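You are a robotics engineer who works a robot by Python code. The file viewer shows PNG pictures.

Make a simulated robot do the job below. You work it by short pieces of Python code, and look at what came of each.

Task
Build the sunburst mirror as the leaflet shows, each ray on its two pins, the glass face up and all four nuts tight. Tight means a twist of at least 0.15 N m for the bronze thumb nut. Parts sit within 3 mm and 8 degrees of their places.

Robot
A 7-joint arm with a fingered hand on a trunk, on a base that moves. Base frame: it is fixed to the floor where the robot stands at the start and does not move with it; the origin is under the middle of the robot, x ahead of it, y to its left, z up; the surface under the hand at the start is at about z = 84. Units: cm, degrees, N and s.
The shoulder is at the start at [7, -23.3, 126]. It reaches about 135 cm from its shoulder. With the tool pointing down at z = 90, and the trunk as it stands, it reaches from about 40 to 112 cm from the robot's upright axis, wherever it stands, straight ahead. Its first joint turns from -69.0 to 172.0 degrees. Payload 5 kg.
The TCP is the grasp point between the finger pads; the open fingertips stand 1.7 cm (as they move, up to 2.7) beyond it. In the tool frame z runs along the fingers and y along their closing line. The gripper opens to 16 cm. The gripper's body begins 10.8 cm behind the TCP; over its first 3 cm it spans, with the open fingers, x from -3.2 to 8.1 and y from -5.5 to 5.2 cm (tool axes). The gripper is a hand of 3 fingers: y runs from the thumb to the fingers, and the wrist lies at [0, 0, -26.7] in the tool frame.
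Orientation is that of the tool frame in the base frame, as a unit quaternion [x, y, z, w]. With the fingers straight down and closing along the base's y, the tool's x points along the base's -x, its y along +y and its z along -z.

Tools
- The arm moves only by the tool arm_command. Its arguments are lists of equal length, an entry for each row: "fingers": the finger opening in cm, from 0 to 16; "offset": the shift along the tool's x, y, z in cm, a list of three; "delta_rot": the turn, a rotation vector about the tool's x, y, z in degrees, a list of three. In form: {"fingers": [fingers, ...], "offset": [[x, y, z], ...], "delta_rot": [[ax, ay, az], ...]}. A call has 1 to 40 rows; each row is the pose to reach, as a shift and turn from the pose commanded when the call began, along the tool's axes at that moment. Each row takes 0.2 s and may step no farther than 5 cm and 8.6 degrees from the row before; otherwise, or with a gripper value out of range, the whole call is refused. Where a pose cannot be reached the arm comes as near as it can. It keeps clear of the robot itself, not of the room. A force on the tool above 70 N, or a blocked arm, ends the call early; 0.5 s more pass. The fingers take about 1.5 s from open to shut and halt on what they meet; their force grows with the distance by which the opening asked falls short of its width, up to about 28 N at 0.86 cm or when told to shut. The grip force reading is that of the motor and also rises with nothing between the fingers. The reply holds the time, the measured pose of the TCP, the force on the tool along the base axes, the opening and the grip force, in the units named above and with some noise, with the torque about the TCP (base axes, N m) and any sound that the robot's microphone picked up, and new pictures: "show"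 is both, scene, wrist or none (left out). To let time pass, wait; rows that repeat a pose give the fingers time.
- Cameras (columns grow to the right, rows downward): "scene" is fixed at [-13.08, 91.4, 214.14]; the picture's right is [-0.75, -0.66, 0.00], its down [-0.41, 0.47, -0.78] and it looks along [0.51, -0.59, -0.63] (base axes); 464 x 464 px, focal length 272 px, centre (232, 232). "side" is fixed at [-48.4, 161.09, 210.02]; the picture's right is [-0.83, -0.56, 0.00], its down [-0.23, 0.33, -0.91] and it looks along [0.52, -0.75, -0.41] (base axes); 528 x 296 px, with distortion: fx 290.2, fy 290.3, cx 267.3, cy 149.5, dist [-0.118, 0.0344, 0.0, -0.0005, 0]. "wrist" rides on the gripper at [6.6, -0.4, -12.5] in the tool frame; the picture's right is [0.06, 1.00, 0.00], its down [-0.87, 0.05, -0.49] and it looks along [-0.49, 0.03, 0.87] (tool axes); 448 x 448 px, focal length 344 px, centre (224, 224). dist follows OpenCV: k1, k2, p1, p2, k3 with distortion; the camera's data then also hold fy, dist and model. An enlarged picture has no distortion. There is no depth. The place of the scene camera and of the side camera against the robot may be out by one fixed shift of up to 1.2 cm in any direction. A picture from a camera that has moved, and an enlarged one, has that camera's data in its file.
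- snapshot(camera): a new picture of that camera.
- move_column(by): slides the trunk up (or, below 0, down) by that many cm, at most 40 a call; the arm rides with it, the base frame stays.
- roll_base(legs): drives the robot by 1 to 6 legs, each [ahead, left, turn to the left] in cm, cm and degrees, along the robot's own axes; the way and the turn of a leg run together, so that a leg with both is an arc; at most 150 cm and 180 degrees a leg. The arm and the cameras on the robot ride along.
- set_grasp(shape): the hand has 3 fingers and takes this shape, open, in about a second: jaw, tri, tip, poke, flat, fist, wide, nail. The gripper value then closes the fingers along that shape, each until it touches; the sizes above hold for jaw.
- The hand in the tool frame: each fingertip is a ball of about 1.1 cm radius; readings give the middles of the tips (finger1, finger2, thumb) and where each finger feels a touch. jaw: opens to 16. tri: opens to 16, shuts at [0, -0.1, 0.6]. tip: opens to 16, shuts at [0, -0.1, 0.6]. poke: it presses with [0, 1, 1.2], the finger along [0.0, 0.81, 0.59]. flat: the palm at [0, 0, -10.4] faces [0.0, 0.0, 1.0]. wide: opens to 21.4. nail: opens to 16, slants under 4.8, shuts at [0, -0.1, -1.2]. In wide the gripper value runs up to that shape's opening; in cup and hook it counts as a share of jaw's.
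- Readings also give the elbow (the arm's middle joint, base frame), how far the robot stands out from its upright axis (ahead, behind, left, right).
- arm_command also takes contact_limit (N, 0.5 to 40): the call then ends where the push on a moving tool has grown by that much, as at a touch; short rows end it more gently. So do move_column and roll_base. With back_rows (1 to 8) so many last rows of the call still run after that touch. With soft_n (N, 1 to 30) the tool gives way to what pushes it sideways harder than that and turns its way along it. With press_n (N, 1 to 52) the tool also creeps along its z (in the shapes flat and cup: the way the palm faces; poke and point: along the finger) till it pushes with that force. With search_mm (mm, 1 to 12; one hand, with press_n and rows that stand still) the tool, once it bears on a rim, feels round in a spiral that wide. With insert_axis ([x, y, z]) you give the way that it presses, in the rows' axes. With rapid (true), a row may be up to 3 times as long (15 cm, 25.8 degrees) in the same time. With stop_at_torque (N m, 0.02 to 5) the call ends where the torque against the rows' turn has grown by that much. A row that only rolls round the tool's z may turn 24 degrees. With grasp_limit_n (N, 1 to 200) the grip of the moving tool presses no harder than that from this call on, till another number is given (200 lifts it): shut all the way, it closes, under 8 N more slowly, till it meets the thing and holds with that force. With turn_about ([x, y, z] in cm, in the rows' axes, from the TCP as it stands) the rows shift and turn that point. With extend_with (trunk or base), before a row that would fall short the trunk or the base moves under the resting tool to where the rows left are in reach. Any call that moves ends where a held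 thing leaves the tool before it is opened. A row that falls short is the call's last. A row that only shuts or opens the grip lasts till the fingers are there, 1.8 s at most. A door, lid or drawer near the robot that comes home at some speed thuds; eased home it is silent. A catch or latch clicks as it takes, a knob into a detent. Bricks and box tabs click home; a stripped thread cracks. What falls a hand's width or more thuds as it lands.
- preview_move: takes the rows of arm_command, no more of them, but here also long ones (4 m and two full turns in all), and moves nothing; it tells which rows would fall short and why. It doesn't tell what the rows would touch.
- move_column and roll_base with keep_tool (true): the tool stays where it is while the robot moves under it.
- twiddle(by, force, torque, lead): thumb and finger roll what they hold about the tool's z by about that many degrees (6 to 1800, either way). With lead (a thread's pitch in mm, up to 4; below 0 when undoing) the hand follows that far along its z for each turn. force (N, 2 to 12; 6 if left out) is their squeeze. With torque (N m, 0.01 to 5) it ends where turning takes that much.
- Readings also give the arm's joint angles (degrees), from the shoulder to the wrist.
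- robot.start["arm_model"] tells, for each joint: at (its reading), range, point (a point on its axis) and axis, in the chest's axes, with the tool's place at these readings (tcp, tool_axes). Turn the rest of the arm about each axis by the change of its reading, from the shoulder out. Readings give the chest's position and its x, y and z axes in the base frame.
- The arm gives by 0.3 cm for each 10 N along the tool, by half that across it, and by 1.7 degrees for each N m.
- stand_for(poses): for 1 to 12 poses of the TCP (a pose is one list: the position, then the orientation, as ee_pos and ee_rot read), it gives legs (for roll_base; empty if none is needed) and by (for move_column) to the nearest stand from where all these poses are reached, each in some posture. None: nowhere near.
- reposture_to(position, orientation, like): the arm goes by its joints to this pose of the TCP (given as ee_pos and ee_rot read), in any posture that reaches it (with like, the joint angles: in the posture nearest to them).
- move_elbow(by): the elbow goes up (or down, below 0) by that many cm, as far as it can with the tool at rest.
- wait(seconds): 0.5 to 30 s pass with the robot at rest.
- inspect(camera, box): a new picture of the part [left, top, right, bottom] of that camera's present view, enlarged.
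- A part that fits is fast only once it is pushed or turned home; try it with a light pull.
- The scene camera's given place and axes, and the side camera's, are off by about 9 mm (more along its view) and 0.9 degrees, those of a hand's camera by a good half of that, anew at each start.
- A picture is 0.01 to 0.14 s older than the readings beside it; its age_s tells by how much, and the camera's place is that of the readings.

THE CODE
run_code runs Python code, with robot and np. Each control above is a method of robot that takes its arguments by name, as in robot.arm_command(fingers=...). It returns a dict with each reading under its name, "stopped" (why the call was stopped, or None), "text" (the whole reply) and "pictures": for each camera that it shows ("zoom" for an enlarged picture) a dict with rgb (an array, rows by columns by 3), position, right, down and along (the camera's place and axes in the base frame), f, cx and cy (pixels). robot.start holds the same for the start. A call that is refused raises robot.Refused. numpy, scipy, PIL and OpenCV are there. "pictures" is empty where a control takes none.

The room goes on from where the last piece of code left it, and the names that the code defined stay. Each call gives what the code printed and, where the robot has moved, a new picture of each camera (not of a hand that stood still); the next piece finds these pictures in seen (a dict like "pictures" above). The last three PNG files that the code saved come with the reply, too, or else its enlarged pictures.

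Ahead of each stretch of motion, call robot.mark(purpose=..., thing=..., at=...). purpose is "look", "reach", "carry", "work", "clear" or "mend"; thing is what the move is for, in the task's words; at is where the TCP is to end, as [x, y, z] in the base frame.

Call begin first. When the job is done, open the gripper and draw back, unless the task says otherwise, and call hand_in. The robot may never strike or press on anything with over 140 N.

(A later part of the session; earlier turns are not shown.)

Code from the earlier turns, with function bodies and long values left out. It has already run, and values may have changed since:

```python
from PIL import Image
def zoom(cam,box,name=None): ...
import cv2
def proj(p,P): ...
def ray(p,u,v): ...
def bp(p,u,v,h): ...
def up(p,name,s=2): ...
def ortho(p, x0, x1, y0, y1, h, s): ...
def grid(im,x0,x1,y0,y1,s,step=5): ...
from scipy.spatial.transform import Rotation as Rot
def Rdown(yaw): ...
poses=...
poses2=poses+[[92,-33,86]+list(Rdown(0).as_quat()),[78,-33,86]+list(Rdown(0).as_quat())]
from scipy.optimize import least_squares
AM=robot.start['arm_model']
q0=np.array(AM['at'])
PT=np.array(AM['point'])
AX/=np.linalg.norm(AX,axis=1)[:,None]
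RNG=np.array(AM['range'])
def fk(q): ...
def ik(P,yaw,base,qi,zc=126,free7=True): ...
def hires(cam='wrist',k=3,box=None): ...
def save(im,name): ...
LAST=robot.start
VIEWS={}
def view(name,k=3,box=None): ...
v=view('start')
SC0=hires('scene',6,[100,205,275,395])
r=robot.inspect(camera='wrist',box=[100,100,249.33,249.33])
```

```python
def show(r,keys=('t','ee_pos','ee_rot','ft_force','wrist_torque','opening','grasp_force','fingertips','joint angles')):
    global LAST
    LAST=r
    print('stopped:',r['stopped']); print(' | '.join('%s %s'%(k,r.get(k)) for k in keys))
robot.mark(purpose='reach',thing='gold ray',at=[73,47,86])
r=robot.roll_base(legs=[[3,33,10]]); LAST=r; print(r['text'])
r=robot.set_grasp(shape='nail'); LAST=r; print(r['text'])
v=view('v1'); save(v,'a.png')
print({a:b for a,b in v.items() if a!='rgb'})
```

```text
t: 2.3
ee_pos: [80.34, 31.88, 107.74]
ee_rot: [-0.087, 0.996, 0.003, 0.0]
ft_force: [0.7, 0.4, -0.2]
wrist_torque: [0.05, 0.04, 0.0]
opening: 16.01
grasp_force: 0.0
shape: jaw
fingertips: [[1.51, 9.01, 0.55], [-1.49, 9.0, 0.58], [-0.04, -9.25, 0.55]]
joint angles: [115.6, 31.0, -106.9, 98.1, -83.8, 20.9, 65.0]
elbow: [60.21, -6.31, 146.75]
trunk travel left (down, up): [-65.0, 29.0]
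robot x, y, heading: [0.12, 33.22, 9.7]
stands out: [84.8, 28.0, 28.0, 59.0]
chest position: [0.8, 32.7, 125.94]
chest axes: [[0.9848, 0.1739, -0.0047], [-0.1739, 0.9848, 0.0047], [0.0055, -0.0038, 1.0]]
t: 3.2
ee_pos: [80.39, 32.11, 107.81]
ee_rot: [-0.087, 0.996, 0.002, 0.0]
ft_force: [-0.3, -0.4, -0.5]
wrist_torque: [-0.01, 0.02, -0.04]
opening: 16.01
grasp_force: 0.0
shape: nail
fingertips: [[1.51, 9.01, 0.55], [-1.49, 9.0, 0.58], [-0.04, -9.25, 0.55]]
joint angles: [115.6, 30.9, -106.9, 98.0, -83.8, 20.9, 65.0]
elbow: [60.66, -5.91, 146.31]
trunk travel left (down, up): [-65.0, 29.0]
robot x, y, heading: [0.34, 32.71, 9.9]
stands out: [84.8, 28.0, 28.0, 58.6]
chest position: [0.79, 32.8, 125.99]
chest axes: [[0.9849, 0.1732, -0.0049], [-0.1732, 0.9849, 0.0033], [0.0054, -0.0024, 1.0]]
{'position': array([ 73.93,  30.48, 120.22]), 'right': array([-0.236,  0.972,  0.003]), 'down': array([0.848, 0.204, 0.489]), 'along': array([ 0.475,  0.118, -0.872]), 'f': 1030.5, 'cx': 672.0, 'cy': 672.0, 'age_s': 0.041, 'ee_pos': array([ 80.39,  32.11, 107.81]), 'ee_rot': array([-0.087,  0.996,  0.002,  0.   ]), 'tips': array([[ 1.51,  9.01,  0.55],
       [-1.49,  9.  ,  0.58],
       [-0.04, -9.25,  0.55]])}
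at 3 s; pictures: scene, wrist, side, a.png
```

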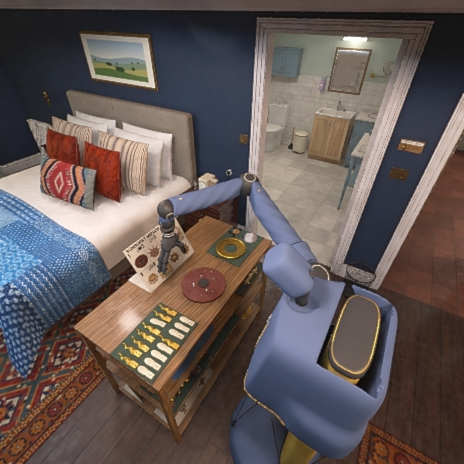

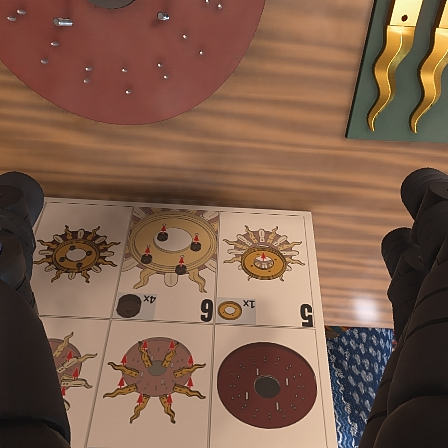

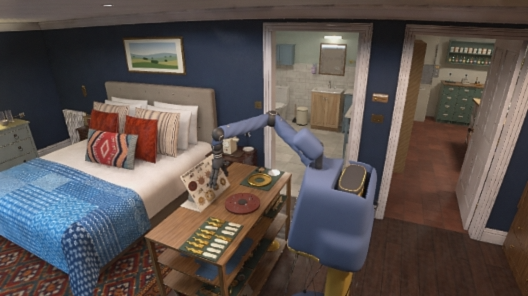

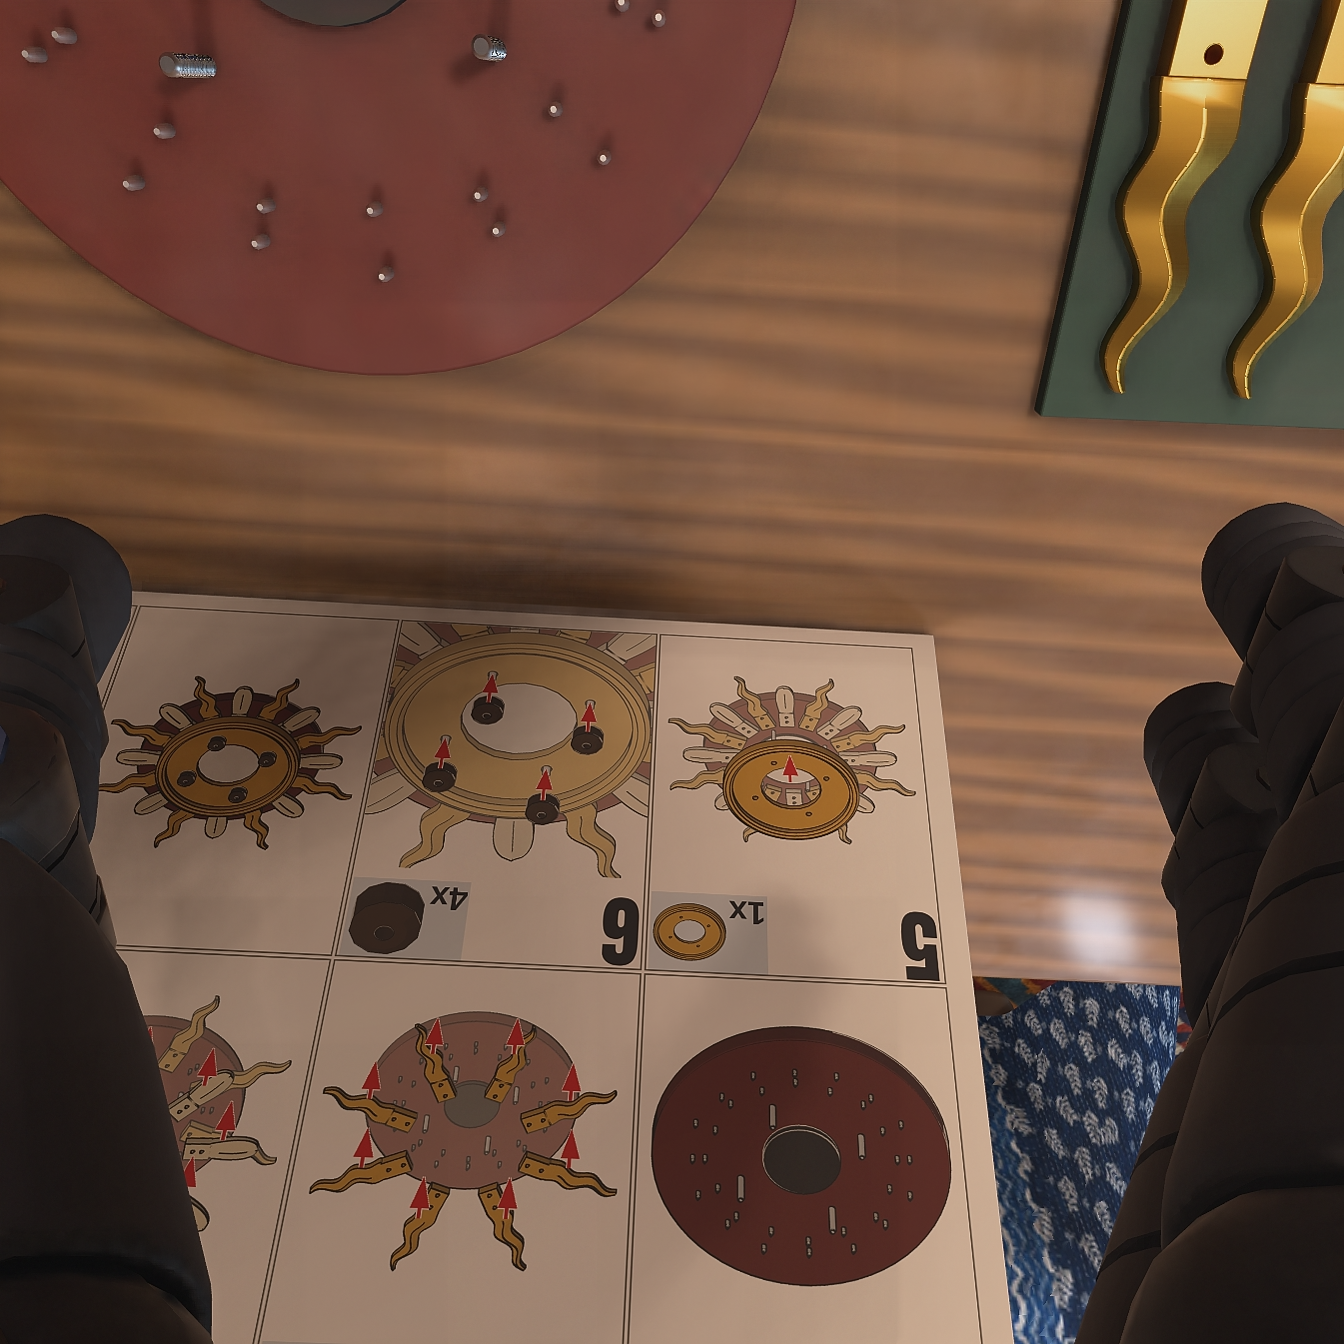

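```python
MOUNT=[]   # samples of the camera's given pose in the tool frame
def camR(p): 
    R=np.stack([p['right'],p['down'],p['along']],1); U,_,Vt=np.linalg.svd(R); return U@Vt
def addmount(r,p):
    Rt=Rot.from_quat(r['ee_rot']).as_matrix()
    MOUNT.append((Rt.T@(p['position']-np.array(r['ee_pos'])),Rot.from_matrix(Rt.T@camR(p)).as_quat()))
addmount(robot.start,VIEWS['start']); addmount(LAST,VIEWS['v1'])
def mount():
    return np.mean([m[0] for m in MOUNT],0), Rot.from_quat([m[1] for m in MOUNT]).mean().as_matrix()
def toolpose(p):
    t,Rm=mount(); R=camR(p)@Rm.T
    return p['position']-R@t,R
def here():
    p=robot.snapshot(camera='wrist')['pictures']['wrist']
    return toolpose(p)
def yawof(R): return np.degrees(np.arctan2(-R[1,0],-R[0,0]))
def tiltof(R): return np.degrees(R[:2,2])
def rows_to(P0,R0,pts,yaws,fing,tilt=True):
    # pts: base positions; yaws: turn about the vertical from now (deg); last row ends upright
    y0=yawof(R0); E=Rot.from_matrix(Rdown(y0).as_matrix().T@R0).as_rotvec()
    off=[];rot=[];n=len(pts)
    for i,(P,dy) in enumerate(zip(pts,yaws)):
        k=1-(i+1)/n if tilt else 1
        Ri=Rdown(y0+dy).as_matrix()@Rot.from_rotvec(E*k).as_matrix()
        off.append([round(float(a),3) for a in R0.T@(np.array(P)-P0)])
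        rot.append([round(float(a),3) for a in Rot.from_matrix(R0.T@Ri).as_rotvec(degrees=True)])
    return dict(fingers=[round(float(f),2) for f in fing],offset=off,delta_rot=rot)
def ease(n):
    s=np.arange(1,n+1)/n
    return 0.5*s+0.5*(3*s**2-2*s**3)
FING=16.0
def act(rows,**kw):
    global LAST,FING
    r=robot.arm_command(**rows,**kw); LAST=r; FING=rows['fingers'][-1]
    return r
def line(P,yaw=None,f=None,step=3.5,n=None,tilt=True,**kw):
    P0,R0=here(); P=np.array(P,float); dy=0 if yaw is None else (yaw-yawof(R0)+180)%360-180
    f=FING if f is None else f
    if n is None: n=int(max(1,np.ceil(np.linalg.norm(P-P0)/step),np.ceil(abs(dy)/6.5)))
    s=ease(n)
    return act(rows_to(P0,R0,[P0+(P-P0)*a for a in s],dy*s,FING+(f-FING)*s,tilt),**kw)
def state():
    r=LAST; p=robot.snapshot(camera='wrist')['pictures']['wrist']; addmount(r,p); P,R=toolpose(p)
    print('t',r['t'],'stop',r['stopped'],'P',P.round(2),'yaw %.2f'%yawof(R),'tilt',tiltof(R).round(2),'F',r['ft_force'],'T',r['wrist_torque'],'open',r['opening'],'gf',r['grasp_force'],'q',r['joint angles'])
    print('   tips',r['fingertips'],{k:r[k] for k in r if 'touch' in k or 'sound' in k or 'mean' in k})
    return P,R
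r=line([71,42,100],10,8); state()
v=view('v2'); save(v,'a.png')
```

```text
t 5.3 stop None P [ 70.94  42.12 100.08] yaw 9.93 tilt [-0.01 -0.1 ] F [1.0, 0.4, -0.7] T [0.07, 0.02, 0.02] open 7.7 gf 0.1 q [117.7, 21.8, -115.5, 108.4, -68.4, 19.6, 84.6]
   tips [[1.49, 4.88, 0.63], [-1.52, 4.87, 0.64], [0.05, -5.0, 0.55]] {}
at 5 s; pictures: scene, wrist, side, a.png
```

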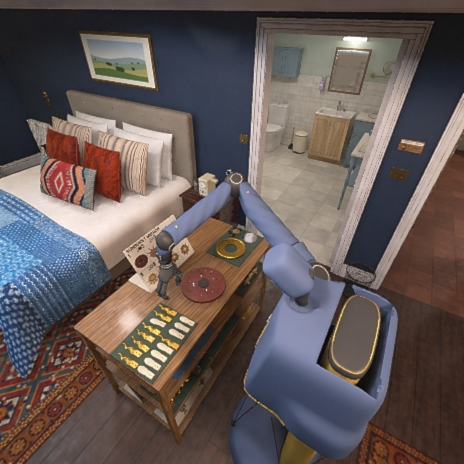

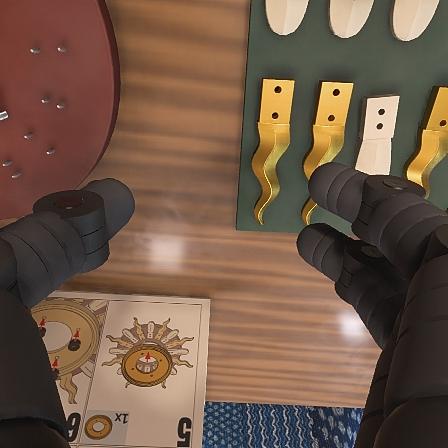

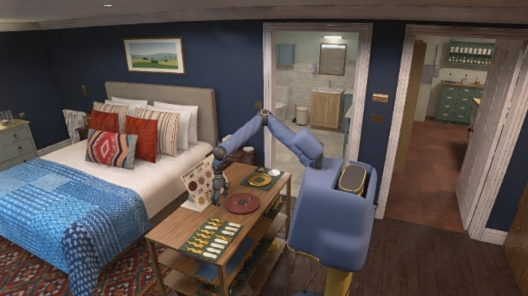

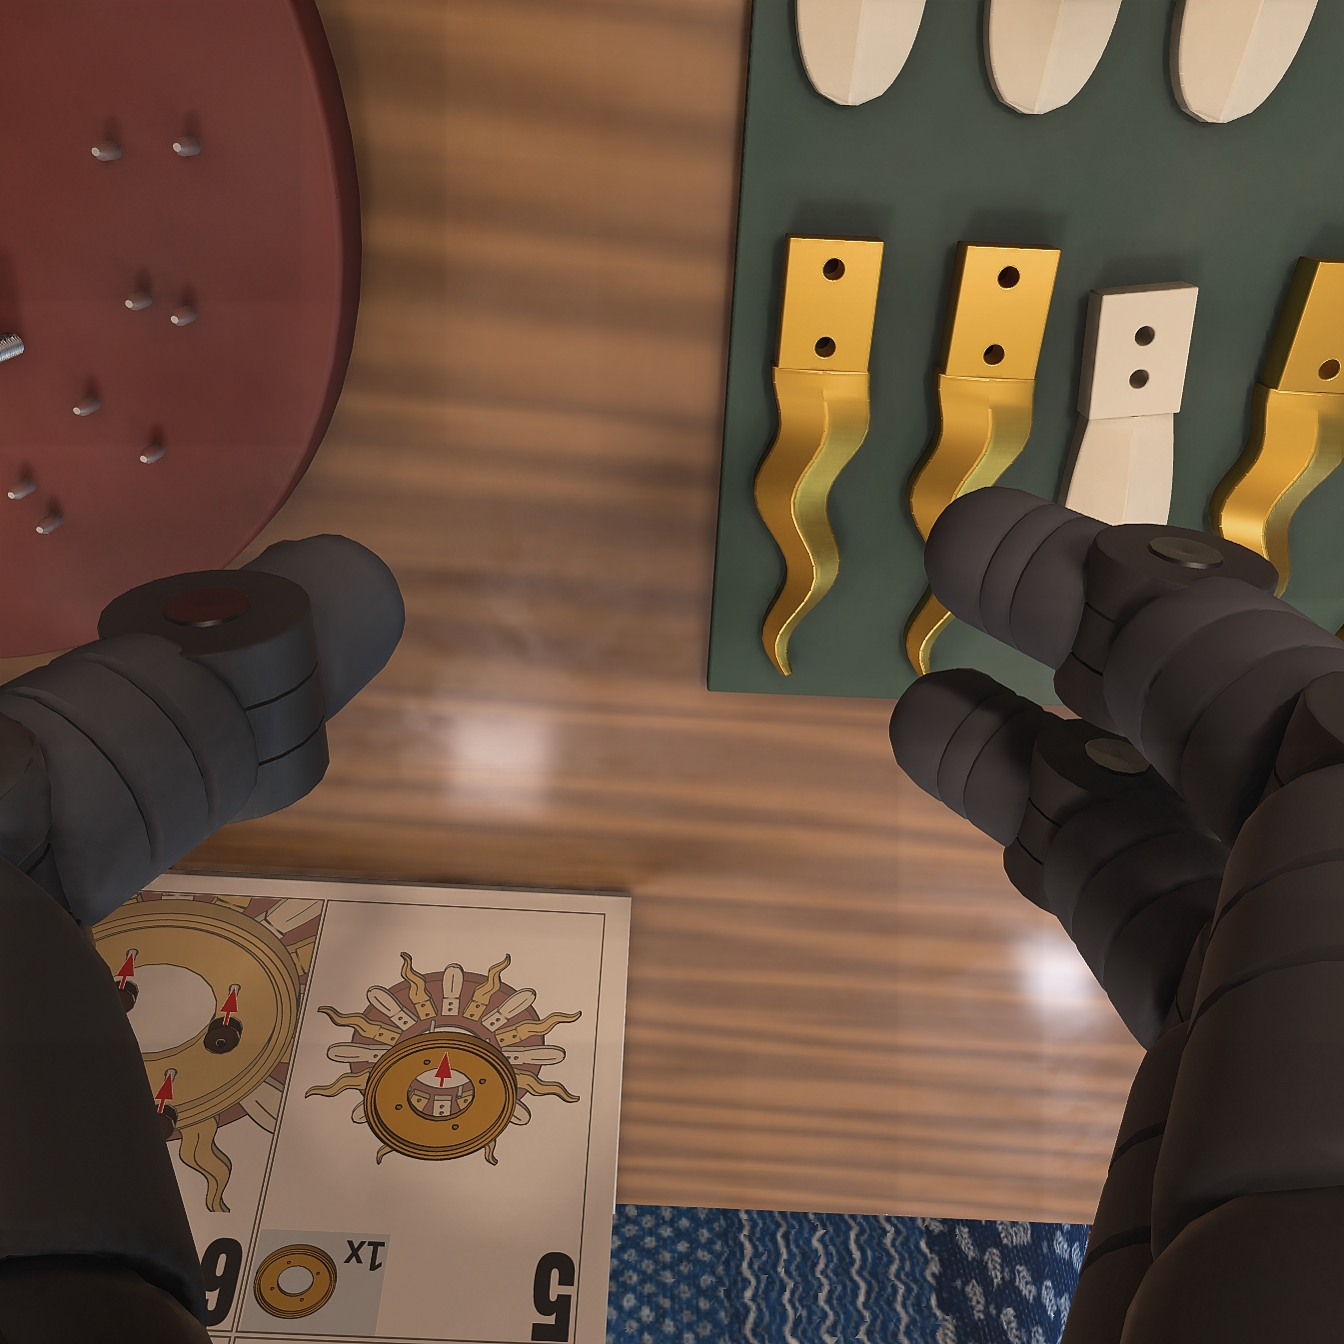

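```python
def tri(obs):
    A=np.zeros((3,3));b=np.zeros(3)
    for p,uv in obs:
        d=ray(p,*uv); M=np.eye(3)-np.outer(d,d); A+=M; b+=M@p['position']
    X=np.linalg.solve(A,b)
    return X,[round(float(np.linalg.norm(proj(p,X)-uv)),1) for p,uv in obs]
v1,v2=VIEWS['v1'],VIEWS['v2']
for n,a,b in [('hole',(1214,54),(825,347)),('tip',(1121,393),(788,674)),('tip2',(1247,398),(925,680)),('mat',(1041,415),(709,689)),('pin',(553,110),(82,410)),('pin',(603,158),(145,458)),('pin',(479,195),(14,494)),('pin',(497,230),(42,529)),('leaf',(933,635),(631,897))]:
    print(n,*tri([(v1,a),(v2,b)]))
o=ortho(v2,62,84,40,60,85.0,50); save(grid(o,62,84,40,60,50,1),'a.png')
print(mount())
for m in MOUNT: print(m[0])
```

```text
hole [69.168 45.653 85.3  ] [1.5, 1.7]
tip [78.943 47.646 84.737] [1.2, 1.4]
tip2 [78.04  51.757 84.998] [2.0, 2.2]
mat [80.398 45.529 84.113] [1.7, 1.9]
pin [75.1   27.279 85.856] [1.5, 1.6]
pin [75.963 28.955 86.054] [2.0, 2.3]
pin [77.822 25.519 86.038] [2.3, 2.5]
pin [78.662 26.208 86.077] [1.9, 2.1]
leaf [89.574 44.989 83.979] [1.5, 1.6]
(array([  6.613,  -0.505, -12.393]), array([[ 0.062, -0.87 , -0.49 ],
       [ 0.998,  0.054,  0.031],
       [-0.   , -0.491,  0.871]]))
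[  6.59   -0.515 -12.291]
[  6.64   -0.436 -12.414]
[  6.609  -0.565 -12.473]
at 5 s; pictures: a.png
```

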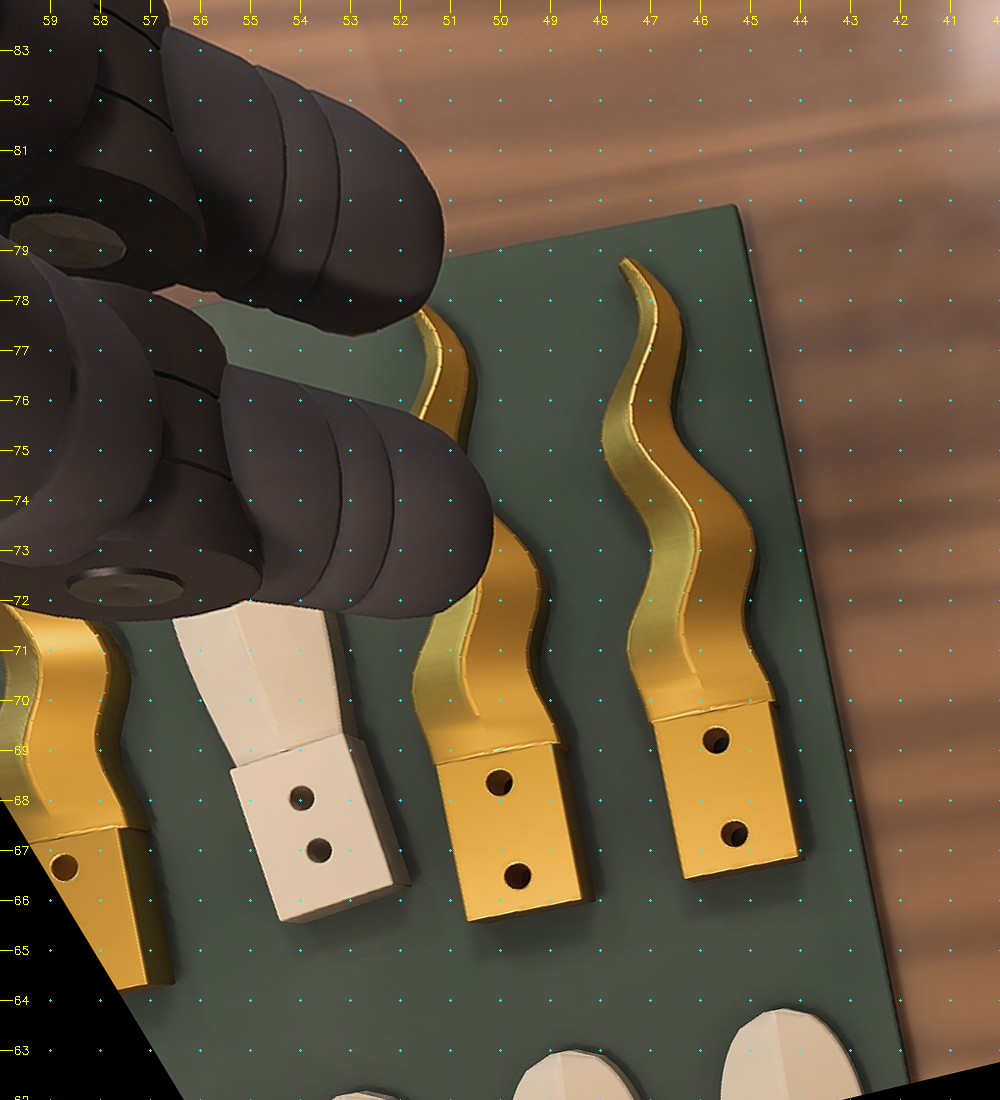

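```python
a=hires('wrist',6,[300,60,448,210]); save(a,'a.png')
b=hires('wrist',6,[0,20,148,190]); save(b,'b.png')
def drawtips(p,tips,rad=(1.1,1.1,1.2)):
    im=p['rgb'].copy(); P,R=toolpose(p)
    for t,rr in zip(tips,rad):
        c=P+R@np.array(t); d=c-p['position']; L=np.linalg.norm(d); d/=L
        e1=np.cross(d,[0,1,0.3]); e1/=np.linalg.norm(e1); e2=np.cross(d,e1)
        th=np.linspace(0,2*np.pi,60)[:,None]
        pts=p['position']+d*(L-rr*rr/L)+rr*np.sqrt(1-rr*rr/L/L)*(np.cos(th)*e1+np.sin(th)*e2)
        cv2.polylines(im,[np.round(proj(p,pts)).astype(np.int32)],True,(0,255,0),1)
    return im
save(np.vstack([drawtips(v2,v2['tips'])[430:900],drawtips(v1,v1['tips'])[430:900]]),'c.png')
```

```text
at 5 s; pictures: a.png, b.png, c.png
```

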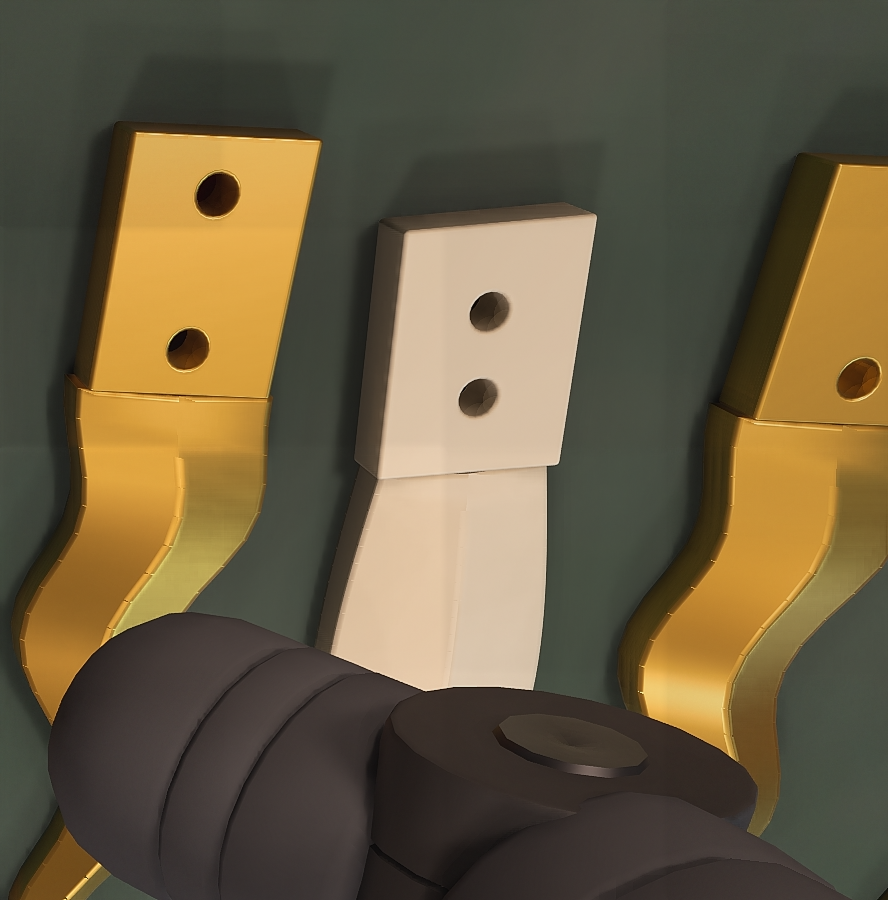

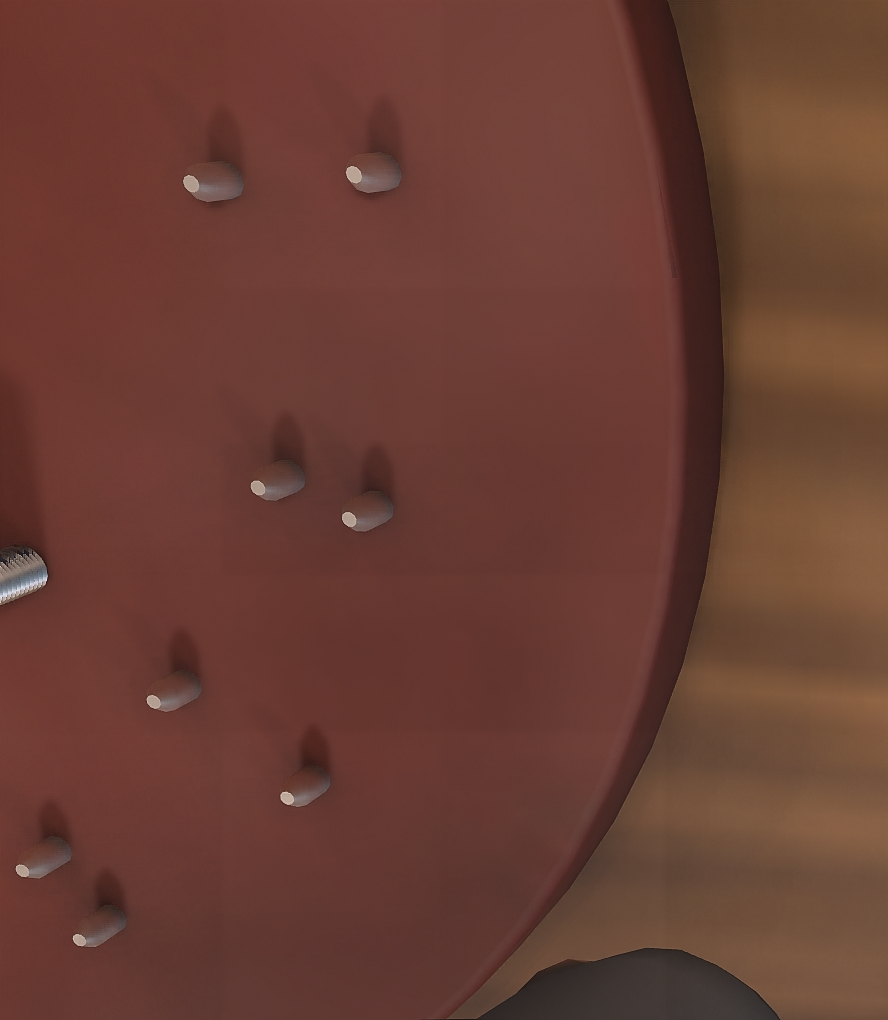

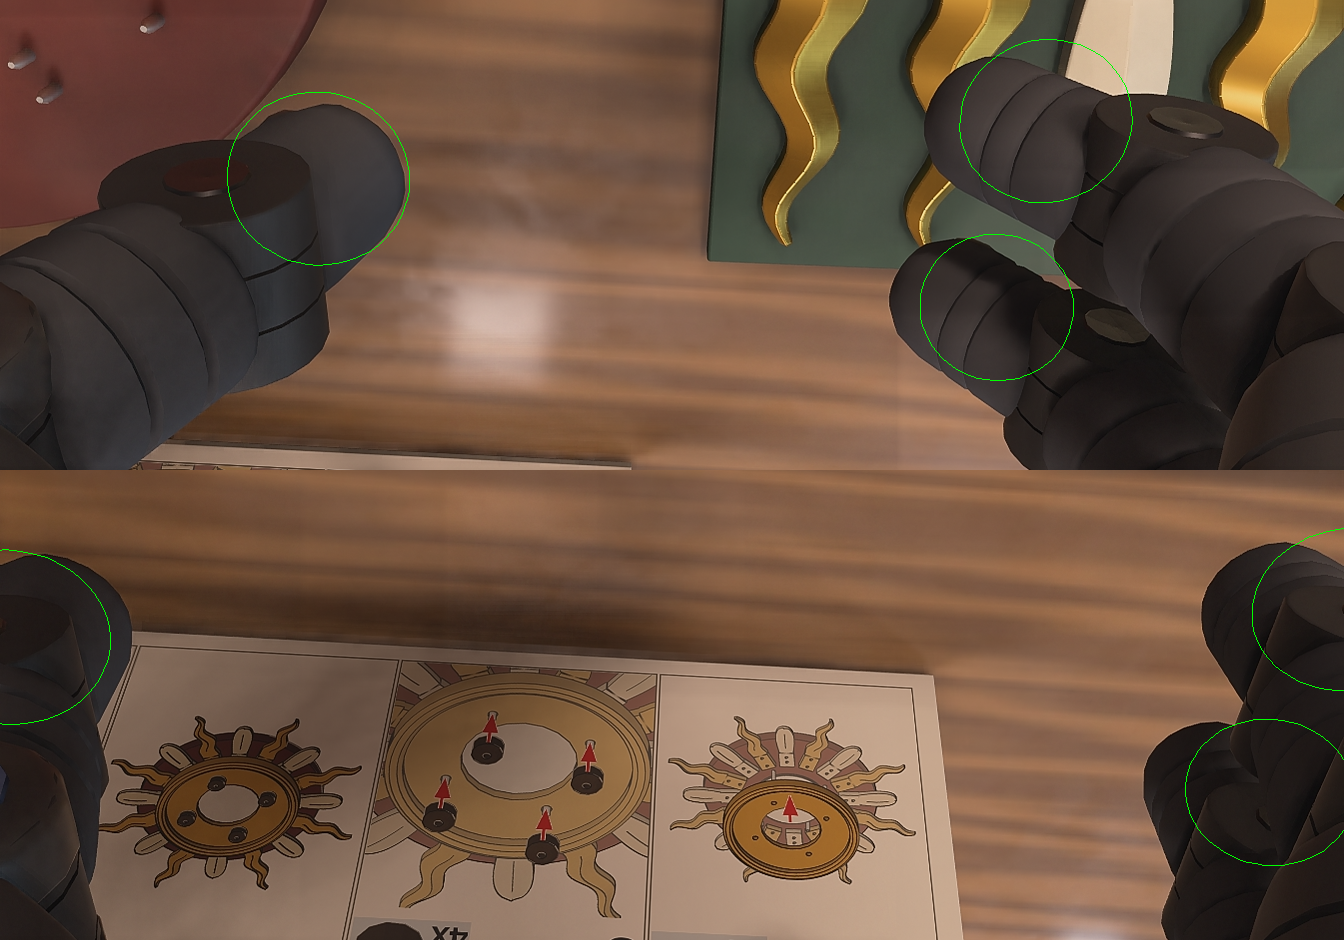

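```python
r=line([69.6,45.7,90.5],11,3.4); state()
v=view('v3'); save(drawtips(v,v['tips']),'a.png')
P,R=toolpose(v)
def zat(cam,P,w):
    p=robot.start['pictures'][cam]; u,v_=proj(p,P)
    if cam=='side':
        x=(u-p['cx'])/p['f']; y=(v_-p['cy'])/p['f']; r2=x*x+y*y; k=1+p['dist'][0]*r2+p['dist'][1]*r2*r2
        u=p['cx']+p['f']*x*k; v_=p['cy']+p['f']*y*k
        return zoom(cam,[u-w*0.89,v_-w/2,u+w*0.89,v_+w/2])
    return zoom(cam,[u-w/2,v_-w/2,u+w/2,v_+w/2])
up(zat('scene',P+[0,0,3],50),'b.png'); up(zat('side',P+[0,0,3],40),'c.png')
```

```text
t 6.4 stop None P [69.55 45.71 90.46] yaw 10.69 tilt [-0.02 -0.01] F [0.0, -0.5, -0.6] T [0.01, -0.01, 0.03] open 3.51 gf 10.7 q [110.9, 17.6, -117.6, 107.3, -64.4, 12.7, 87.0]
   tips [[1.5, 2.9, -1.09], [-1.53, 2.87, -1.03], [-0.01, -3.02, -1.45]] {}
at 6 s; pictures: scene, wrist, side, a.png, b.png, c.png
```

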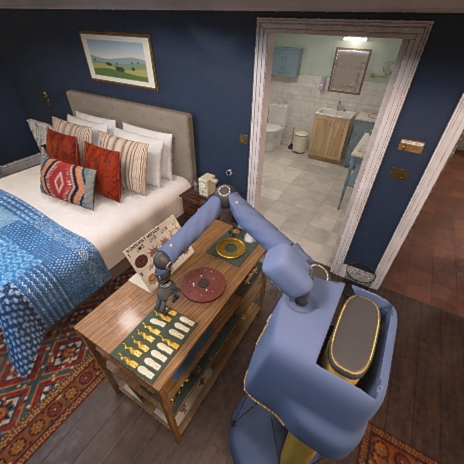

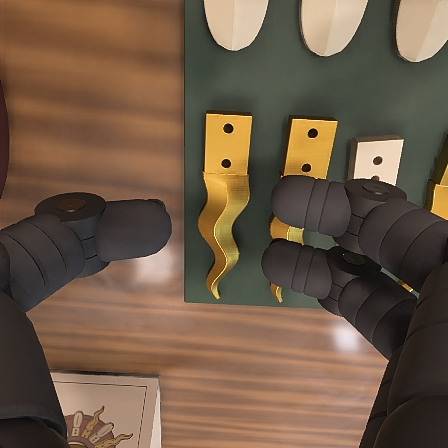

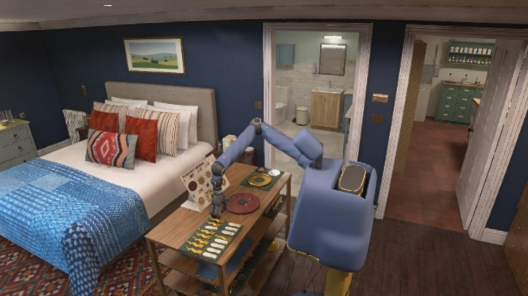

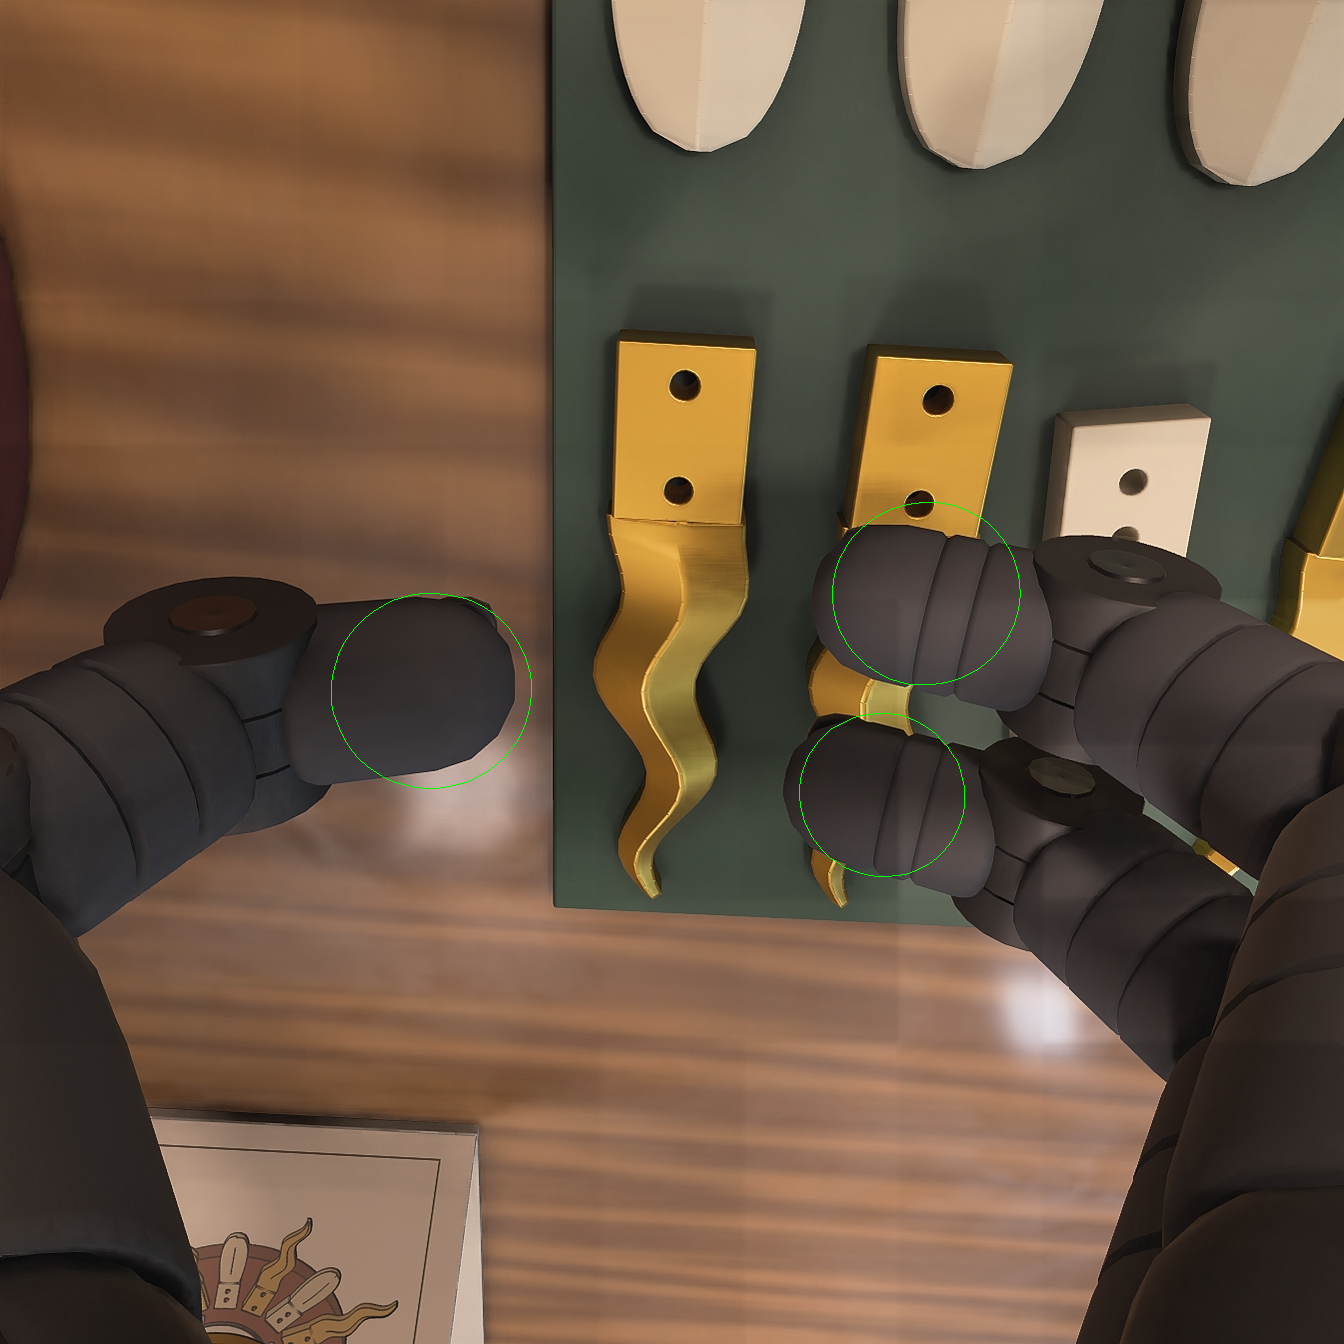

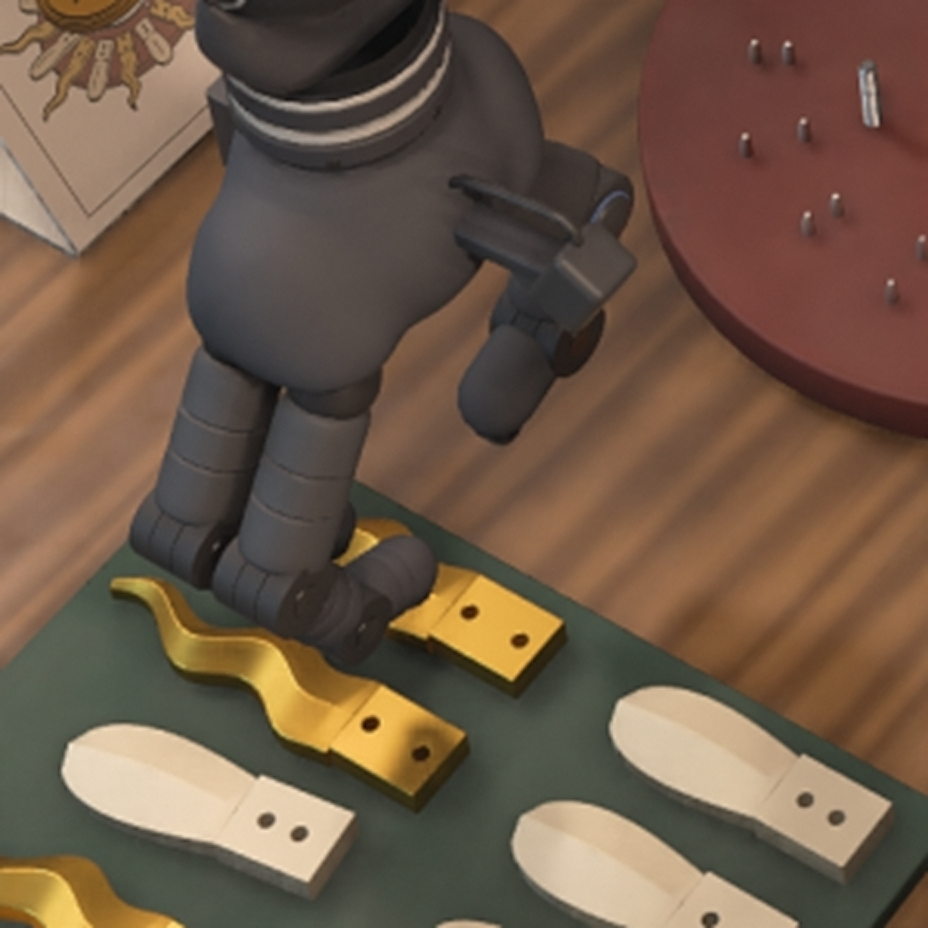

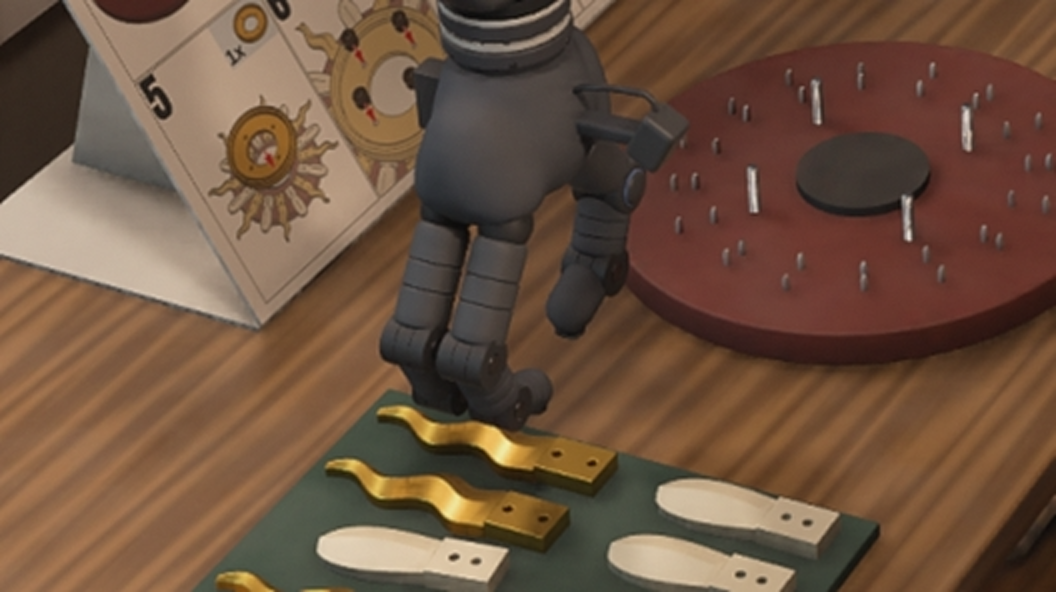

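```python
v3=VIEWS['v3']
def refine_hole(p,uv,rad):
    # dark blob centre with ellipse fit
    g=cv2.cvtColor(p['rgb'],cv2.COLOR_RGB2GRAY).astype(np.float32); g=cv2.GaussianBlur(g,(0,0),0.8)
    c=np.array(uv,float)
    for it in range(3):
        th=np.linspace(0,2*np.pi,48,endpoint=False); rr=np.arange(0.45*rad,1.6*rad,0.25)
        X=(c[0]+np.outer(np.cos(th),rr)-.5).astype(np.float32); Y=(c[1]+np.outer(np.sin(th),rr)-.5).astype(np.float32)
        pr=cv2.remap(g,X,Y,cv2.INTER_LINEAR); d=np.gradient(pr,axis=1); j=d.argmax(1)
        pts=np.stack([c[0]+np.cos(th)*rr[j],c[1]+np.sin(th)*rr[j]],1).astype(np.float32)
        keep=np.ones(len(pts),bool)
        for _ in range(3):
            e=cv2.fitEllipse(pts[keep]); a=np.radians(e[2]); q=(pts-e[0])@np.array([[np.cos(a),-np.sin(a)],[np.sin(a),np.cos(a)]])
            res=np.abs(np.hypot(q[:,0]/(e[1][0]/2),q[:,1]/(e[1][1]/2))-1); keep=res<=max(np.percentile(res,80),0.02)
        c=np.array(e[0])
    return c,e[1]
OBS={}
def ob(n,vn,uv,rad=None):
    if rad: uv,sz=refine_hole(VIEWS[vn],uv,rad); print(n,vn,uv,np.round(sz,1))
    OBS.setdefault(n,{})[vn]=np.array(uv,float)
ob('g1o','v1',(1214,54),10); ob('g1o','v2',(825,347),10); ob('g1o','v3',(679,491),14)
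ob('g1i','v2',(834,269),11); ob('g1i','v3',(685,386),15)
ob('g2o','v2',(994,354),10); ob('g2o','v3',(919,504),14)
ob('g2i','v2',(1009,277),11); ob('g2i','v3',(938,400),15)
ob('c1i','v2',(1145,336),10); ob('c1i','v3',(1133,482),13)
ob('mat','v1',(1043,415)); ob('mat','v2',(711,690)); ob('mat','v3',(555,906))
ob('leaf','v1',(933,635)); ob('leaf','v2',(631,897)); ob('leaf','v3',(478,1127))
for i,(a,b) in enumerate([((553,110),(153,702)),((603,158),(287,798)),((479,195),(22,871)),((497,230),(79,940)),((621,3),(258,487)),((659,18),(349,519))]):
    ob('p%d'%i,'v1',a); ob('p%d'%i,'v2',(b[0]/2,b[1]/2+60))
SIL=[('v1',0,(1202,578)),('v1',0,(1280,503)),('v1',1,(1143,740)),('v1',1,(1210,682)),('v1',2,(131,600)),('v1',2,(45,514)),
('v2',0,(924,560)),('v2',0,(988,487)),('v2',1,(889,728)),('v2',1,(958,668)),('v2',2,(405,610)),('v2',2,(330,534))]
CAL=np.zeros(6)
def true_cam(p,cal=None):
    cal=CAL if cal is None else cal
    P,R=toolpose(p); Rc=R@Rot.from_rotvec(np.radians(cal[3:6])).as_matrix()@R.T@camR(p)
    q=dict(p); q.update(position=p['position']+R@cal[:3],right=Rc[:,0],down=Rc[:,1],along=Rc[:,2]); return q
names=list(OBS)
def res(x):
    cams={k:true_cam(VIEWS[k],x[:6]) for k in ['v1','v2','v3']}; out=[]
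    for i,n in enumerate(names):
        for k,uv in OBS[n].items(): out+=list((proj(cams[k],x[8+3*i:11+3*i])-uv)/1.0)
    for k,j,uv in SIL:
        P,R=toolpose(VIEWS[k]); c=P+R@VIEWS[k]['tips'][j]-cams[k]['position']; d=ray(cams[k],*uv)
        out.append((np.linalg.norm(np.cross(c,d))-x[6+(j==2)])/0.05)
    out+=list(x[:3]/0.4)+list(x[3:6]/0.4)+[(x[6]-1.0)/0.1,(x[7]-1.1)/0.1]
    return np.array(out)
x0=np.r_[np.zeros(6),1,1.1,np.concatenate([tri([(VIEWS[k],uv) for k,uv in OBS[n].items()])[0] for n in names])]
s=least_squares(res,x0); print(s.x[:8]); print(s.fun.round(1))
for i,n in enumerate(names): print(n,s.x[8+3*i:11+3*i])
CAL=s.x[:6].copy()
for k,uv in [('v2',(1185,552)),('v3',(1126,566)),('v2',(206,606)),('v3',(213,613))]:
    c=true_cam(VIEWS[k]); P,R=toolpose(VIEWS[k]); o=R.T@(c['position']-P); d=R.T@ray(c,*uv)
    x=2.75 if uv[0]>600 else 1.4
    print(k,o+d*(x-o[0])/d[0])
```

```text
g1o v1 [1213.585   54.731] [17.3 22.3]
g1o v2 [825.449 347.262] [19.8 21.3]
g1o v3 [678.889 490.944] [28.1 29.4]
g1i v2 [834.02  269.593] [21.  22.7]
g1i v3 [685.355 385.722] [30.7 31.1]
g2o v2 [994.141 354.911] [18.6 22.1]
g2o v3 [919.442 504.386] [26.4 30.2]
g2i v2 [1008.915  277.39 ] [20.1 23.6]
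g2i v3 [938.57  400.399] [28.9 32.6]
c1i v2 [1144.958  336.027] [17.8 21.9]
c1i v3 [1133.48  482.28] [24.3 30.3]
[ 0.547  0.138 -0.775  0.151 -0.246 -0.539  1.103  1.159]
[ 1.   1.5  0.6 -0.1 -1.1 -0.9  0.7  0.9 -0.5 -0.6  0.4  0.2 -0.3 -0.1  0.6  0.3 -0.4 -0.2 -0.4 -0.   0.3  0.  -0.2  0.1 -0.6 -1.   0.6  0.7 -2.3  0.4  1.6
 -3.7  0.4  2.6 -0.1 -0.2  0.1  0.2  0.1  0.1 -0.1 -0.1 -0.2 -0.3  0.2  0.3 -0.  -0.1  0.   0.1 -0.4 -0.7  0.4  0.6 -0.3 -0.5  0.2  0.4 -0.3  0.8 -0.6  0.1
  1.3  0.9  0.7  0.1  0.4 -0.7 -0.8 -1.1  1.4  0.3 -1.9  0.4 -0.6 -1.3  1.   0.6]
g1o [68.685 45.717 85.908]
g1i [66.865 45.358 85.806]
g2o [67.801 49.987 85.994]
g2i [65.94  49.576 86.092]
c1i [66.408 53.461 86.123]
mat [79.878 45.665 84.929]
leaf [89.318 45.267 84.348]
p0 [74.742 27.313 86.908]
p1 [75.612 28.996 86.942]
p2 [77.482 25.596 87.036]
p3 [78.315 26.285 87.04 ]
p4 [71.7   28.636 86.853]
p5 [71.791 29.752 86.926]
v2 [ 2.75   6.097 -1.767]
v3 [ 2.75   5.16  -2.335]
v2 [ 1.4   -5.502 -2.198]
v3 [ 1.4   -5.356 -2.363]
at 6 s; pictures: none, as the robot has not moved
```

```python
r=robot.set_grasp(shape='jaw'); LAST=r; FING=16.0
c=true_cam(v3); hi=bp(c,*OBS['g1i']['v3'],85.85); ho=bp(c,*OBS['g1o']['v3'],85.85); print(hi,ho,np.linalg.norm(hi-ho))
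u=(ho-hi)/np.linalg.norm(ho-hi); yaw=np.degrees(np.arctan2(u[1],u[0])); print(yaw)
G=ho+0.6*u
r=line([G[0],G[1],88.6],yaw,2.9,n=7); state()
v=view('v4'); save(drawtips(true_cam(v),v['tips']) if False else v,'a.png')
P,R=toolpose(v); up(zat('side',P+[0,0,1],30),'c.png')
```

```text
[66.862 45.365 85.85 ] [68.716 45.745 85.85 ] 1.8920549470233685
11.588301491231702
t 9.2 stop None P [69.17 45.79 88.6 ] yaw 11.85 tilt [ 0.23 -0.16] F [-0.2, 0.6, -0.2] T [-0.02, -0.02, -0.02] open 7.16 gf 0.1 q [109.5, 17.2, -118.0, 107.4, -64.0, 11.0, 86.4]
   tips [[1.46, 4.06, 0.55], [-1.49, 4.01, 0.6], [0.02, -5.47, 0.41]] {}
at 10 s; pictures: scene, wrist, side, a.png, c.png
```

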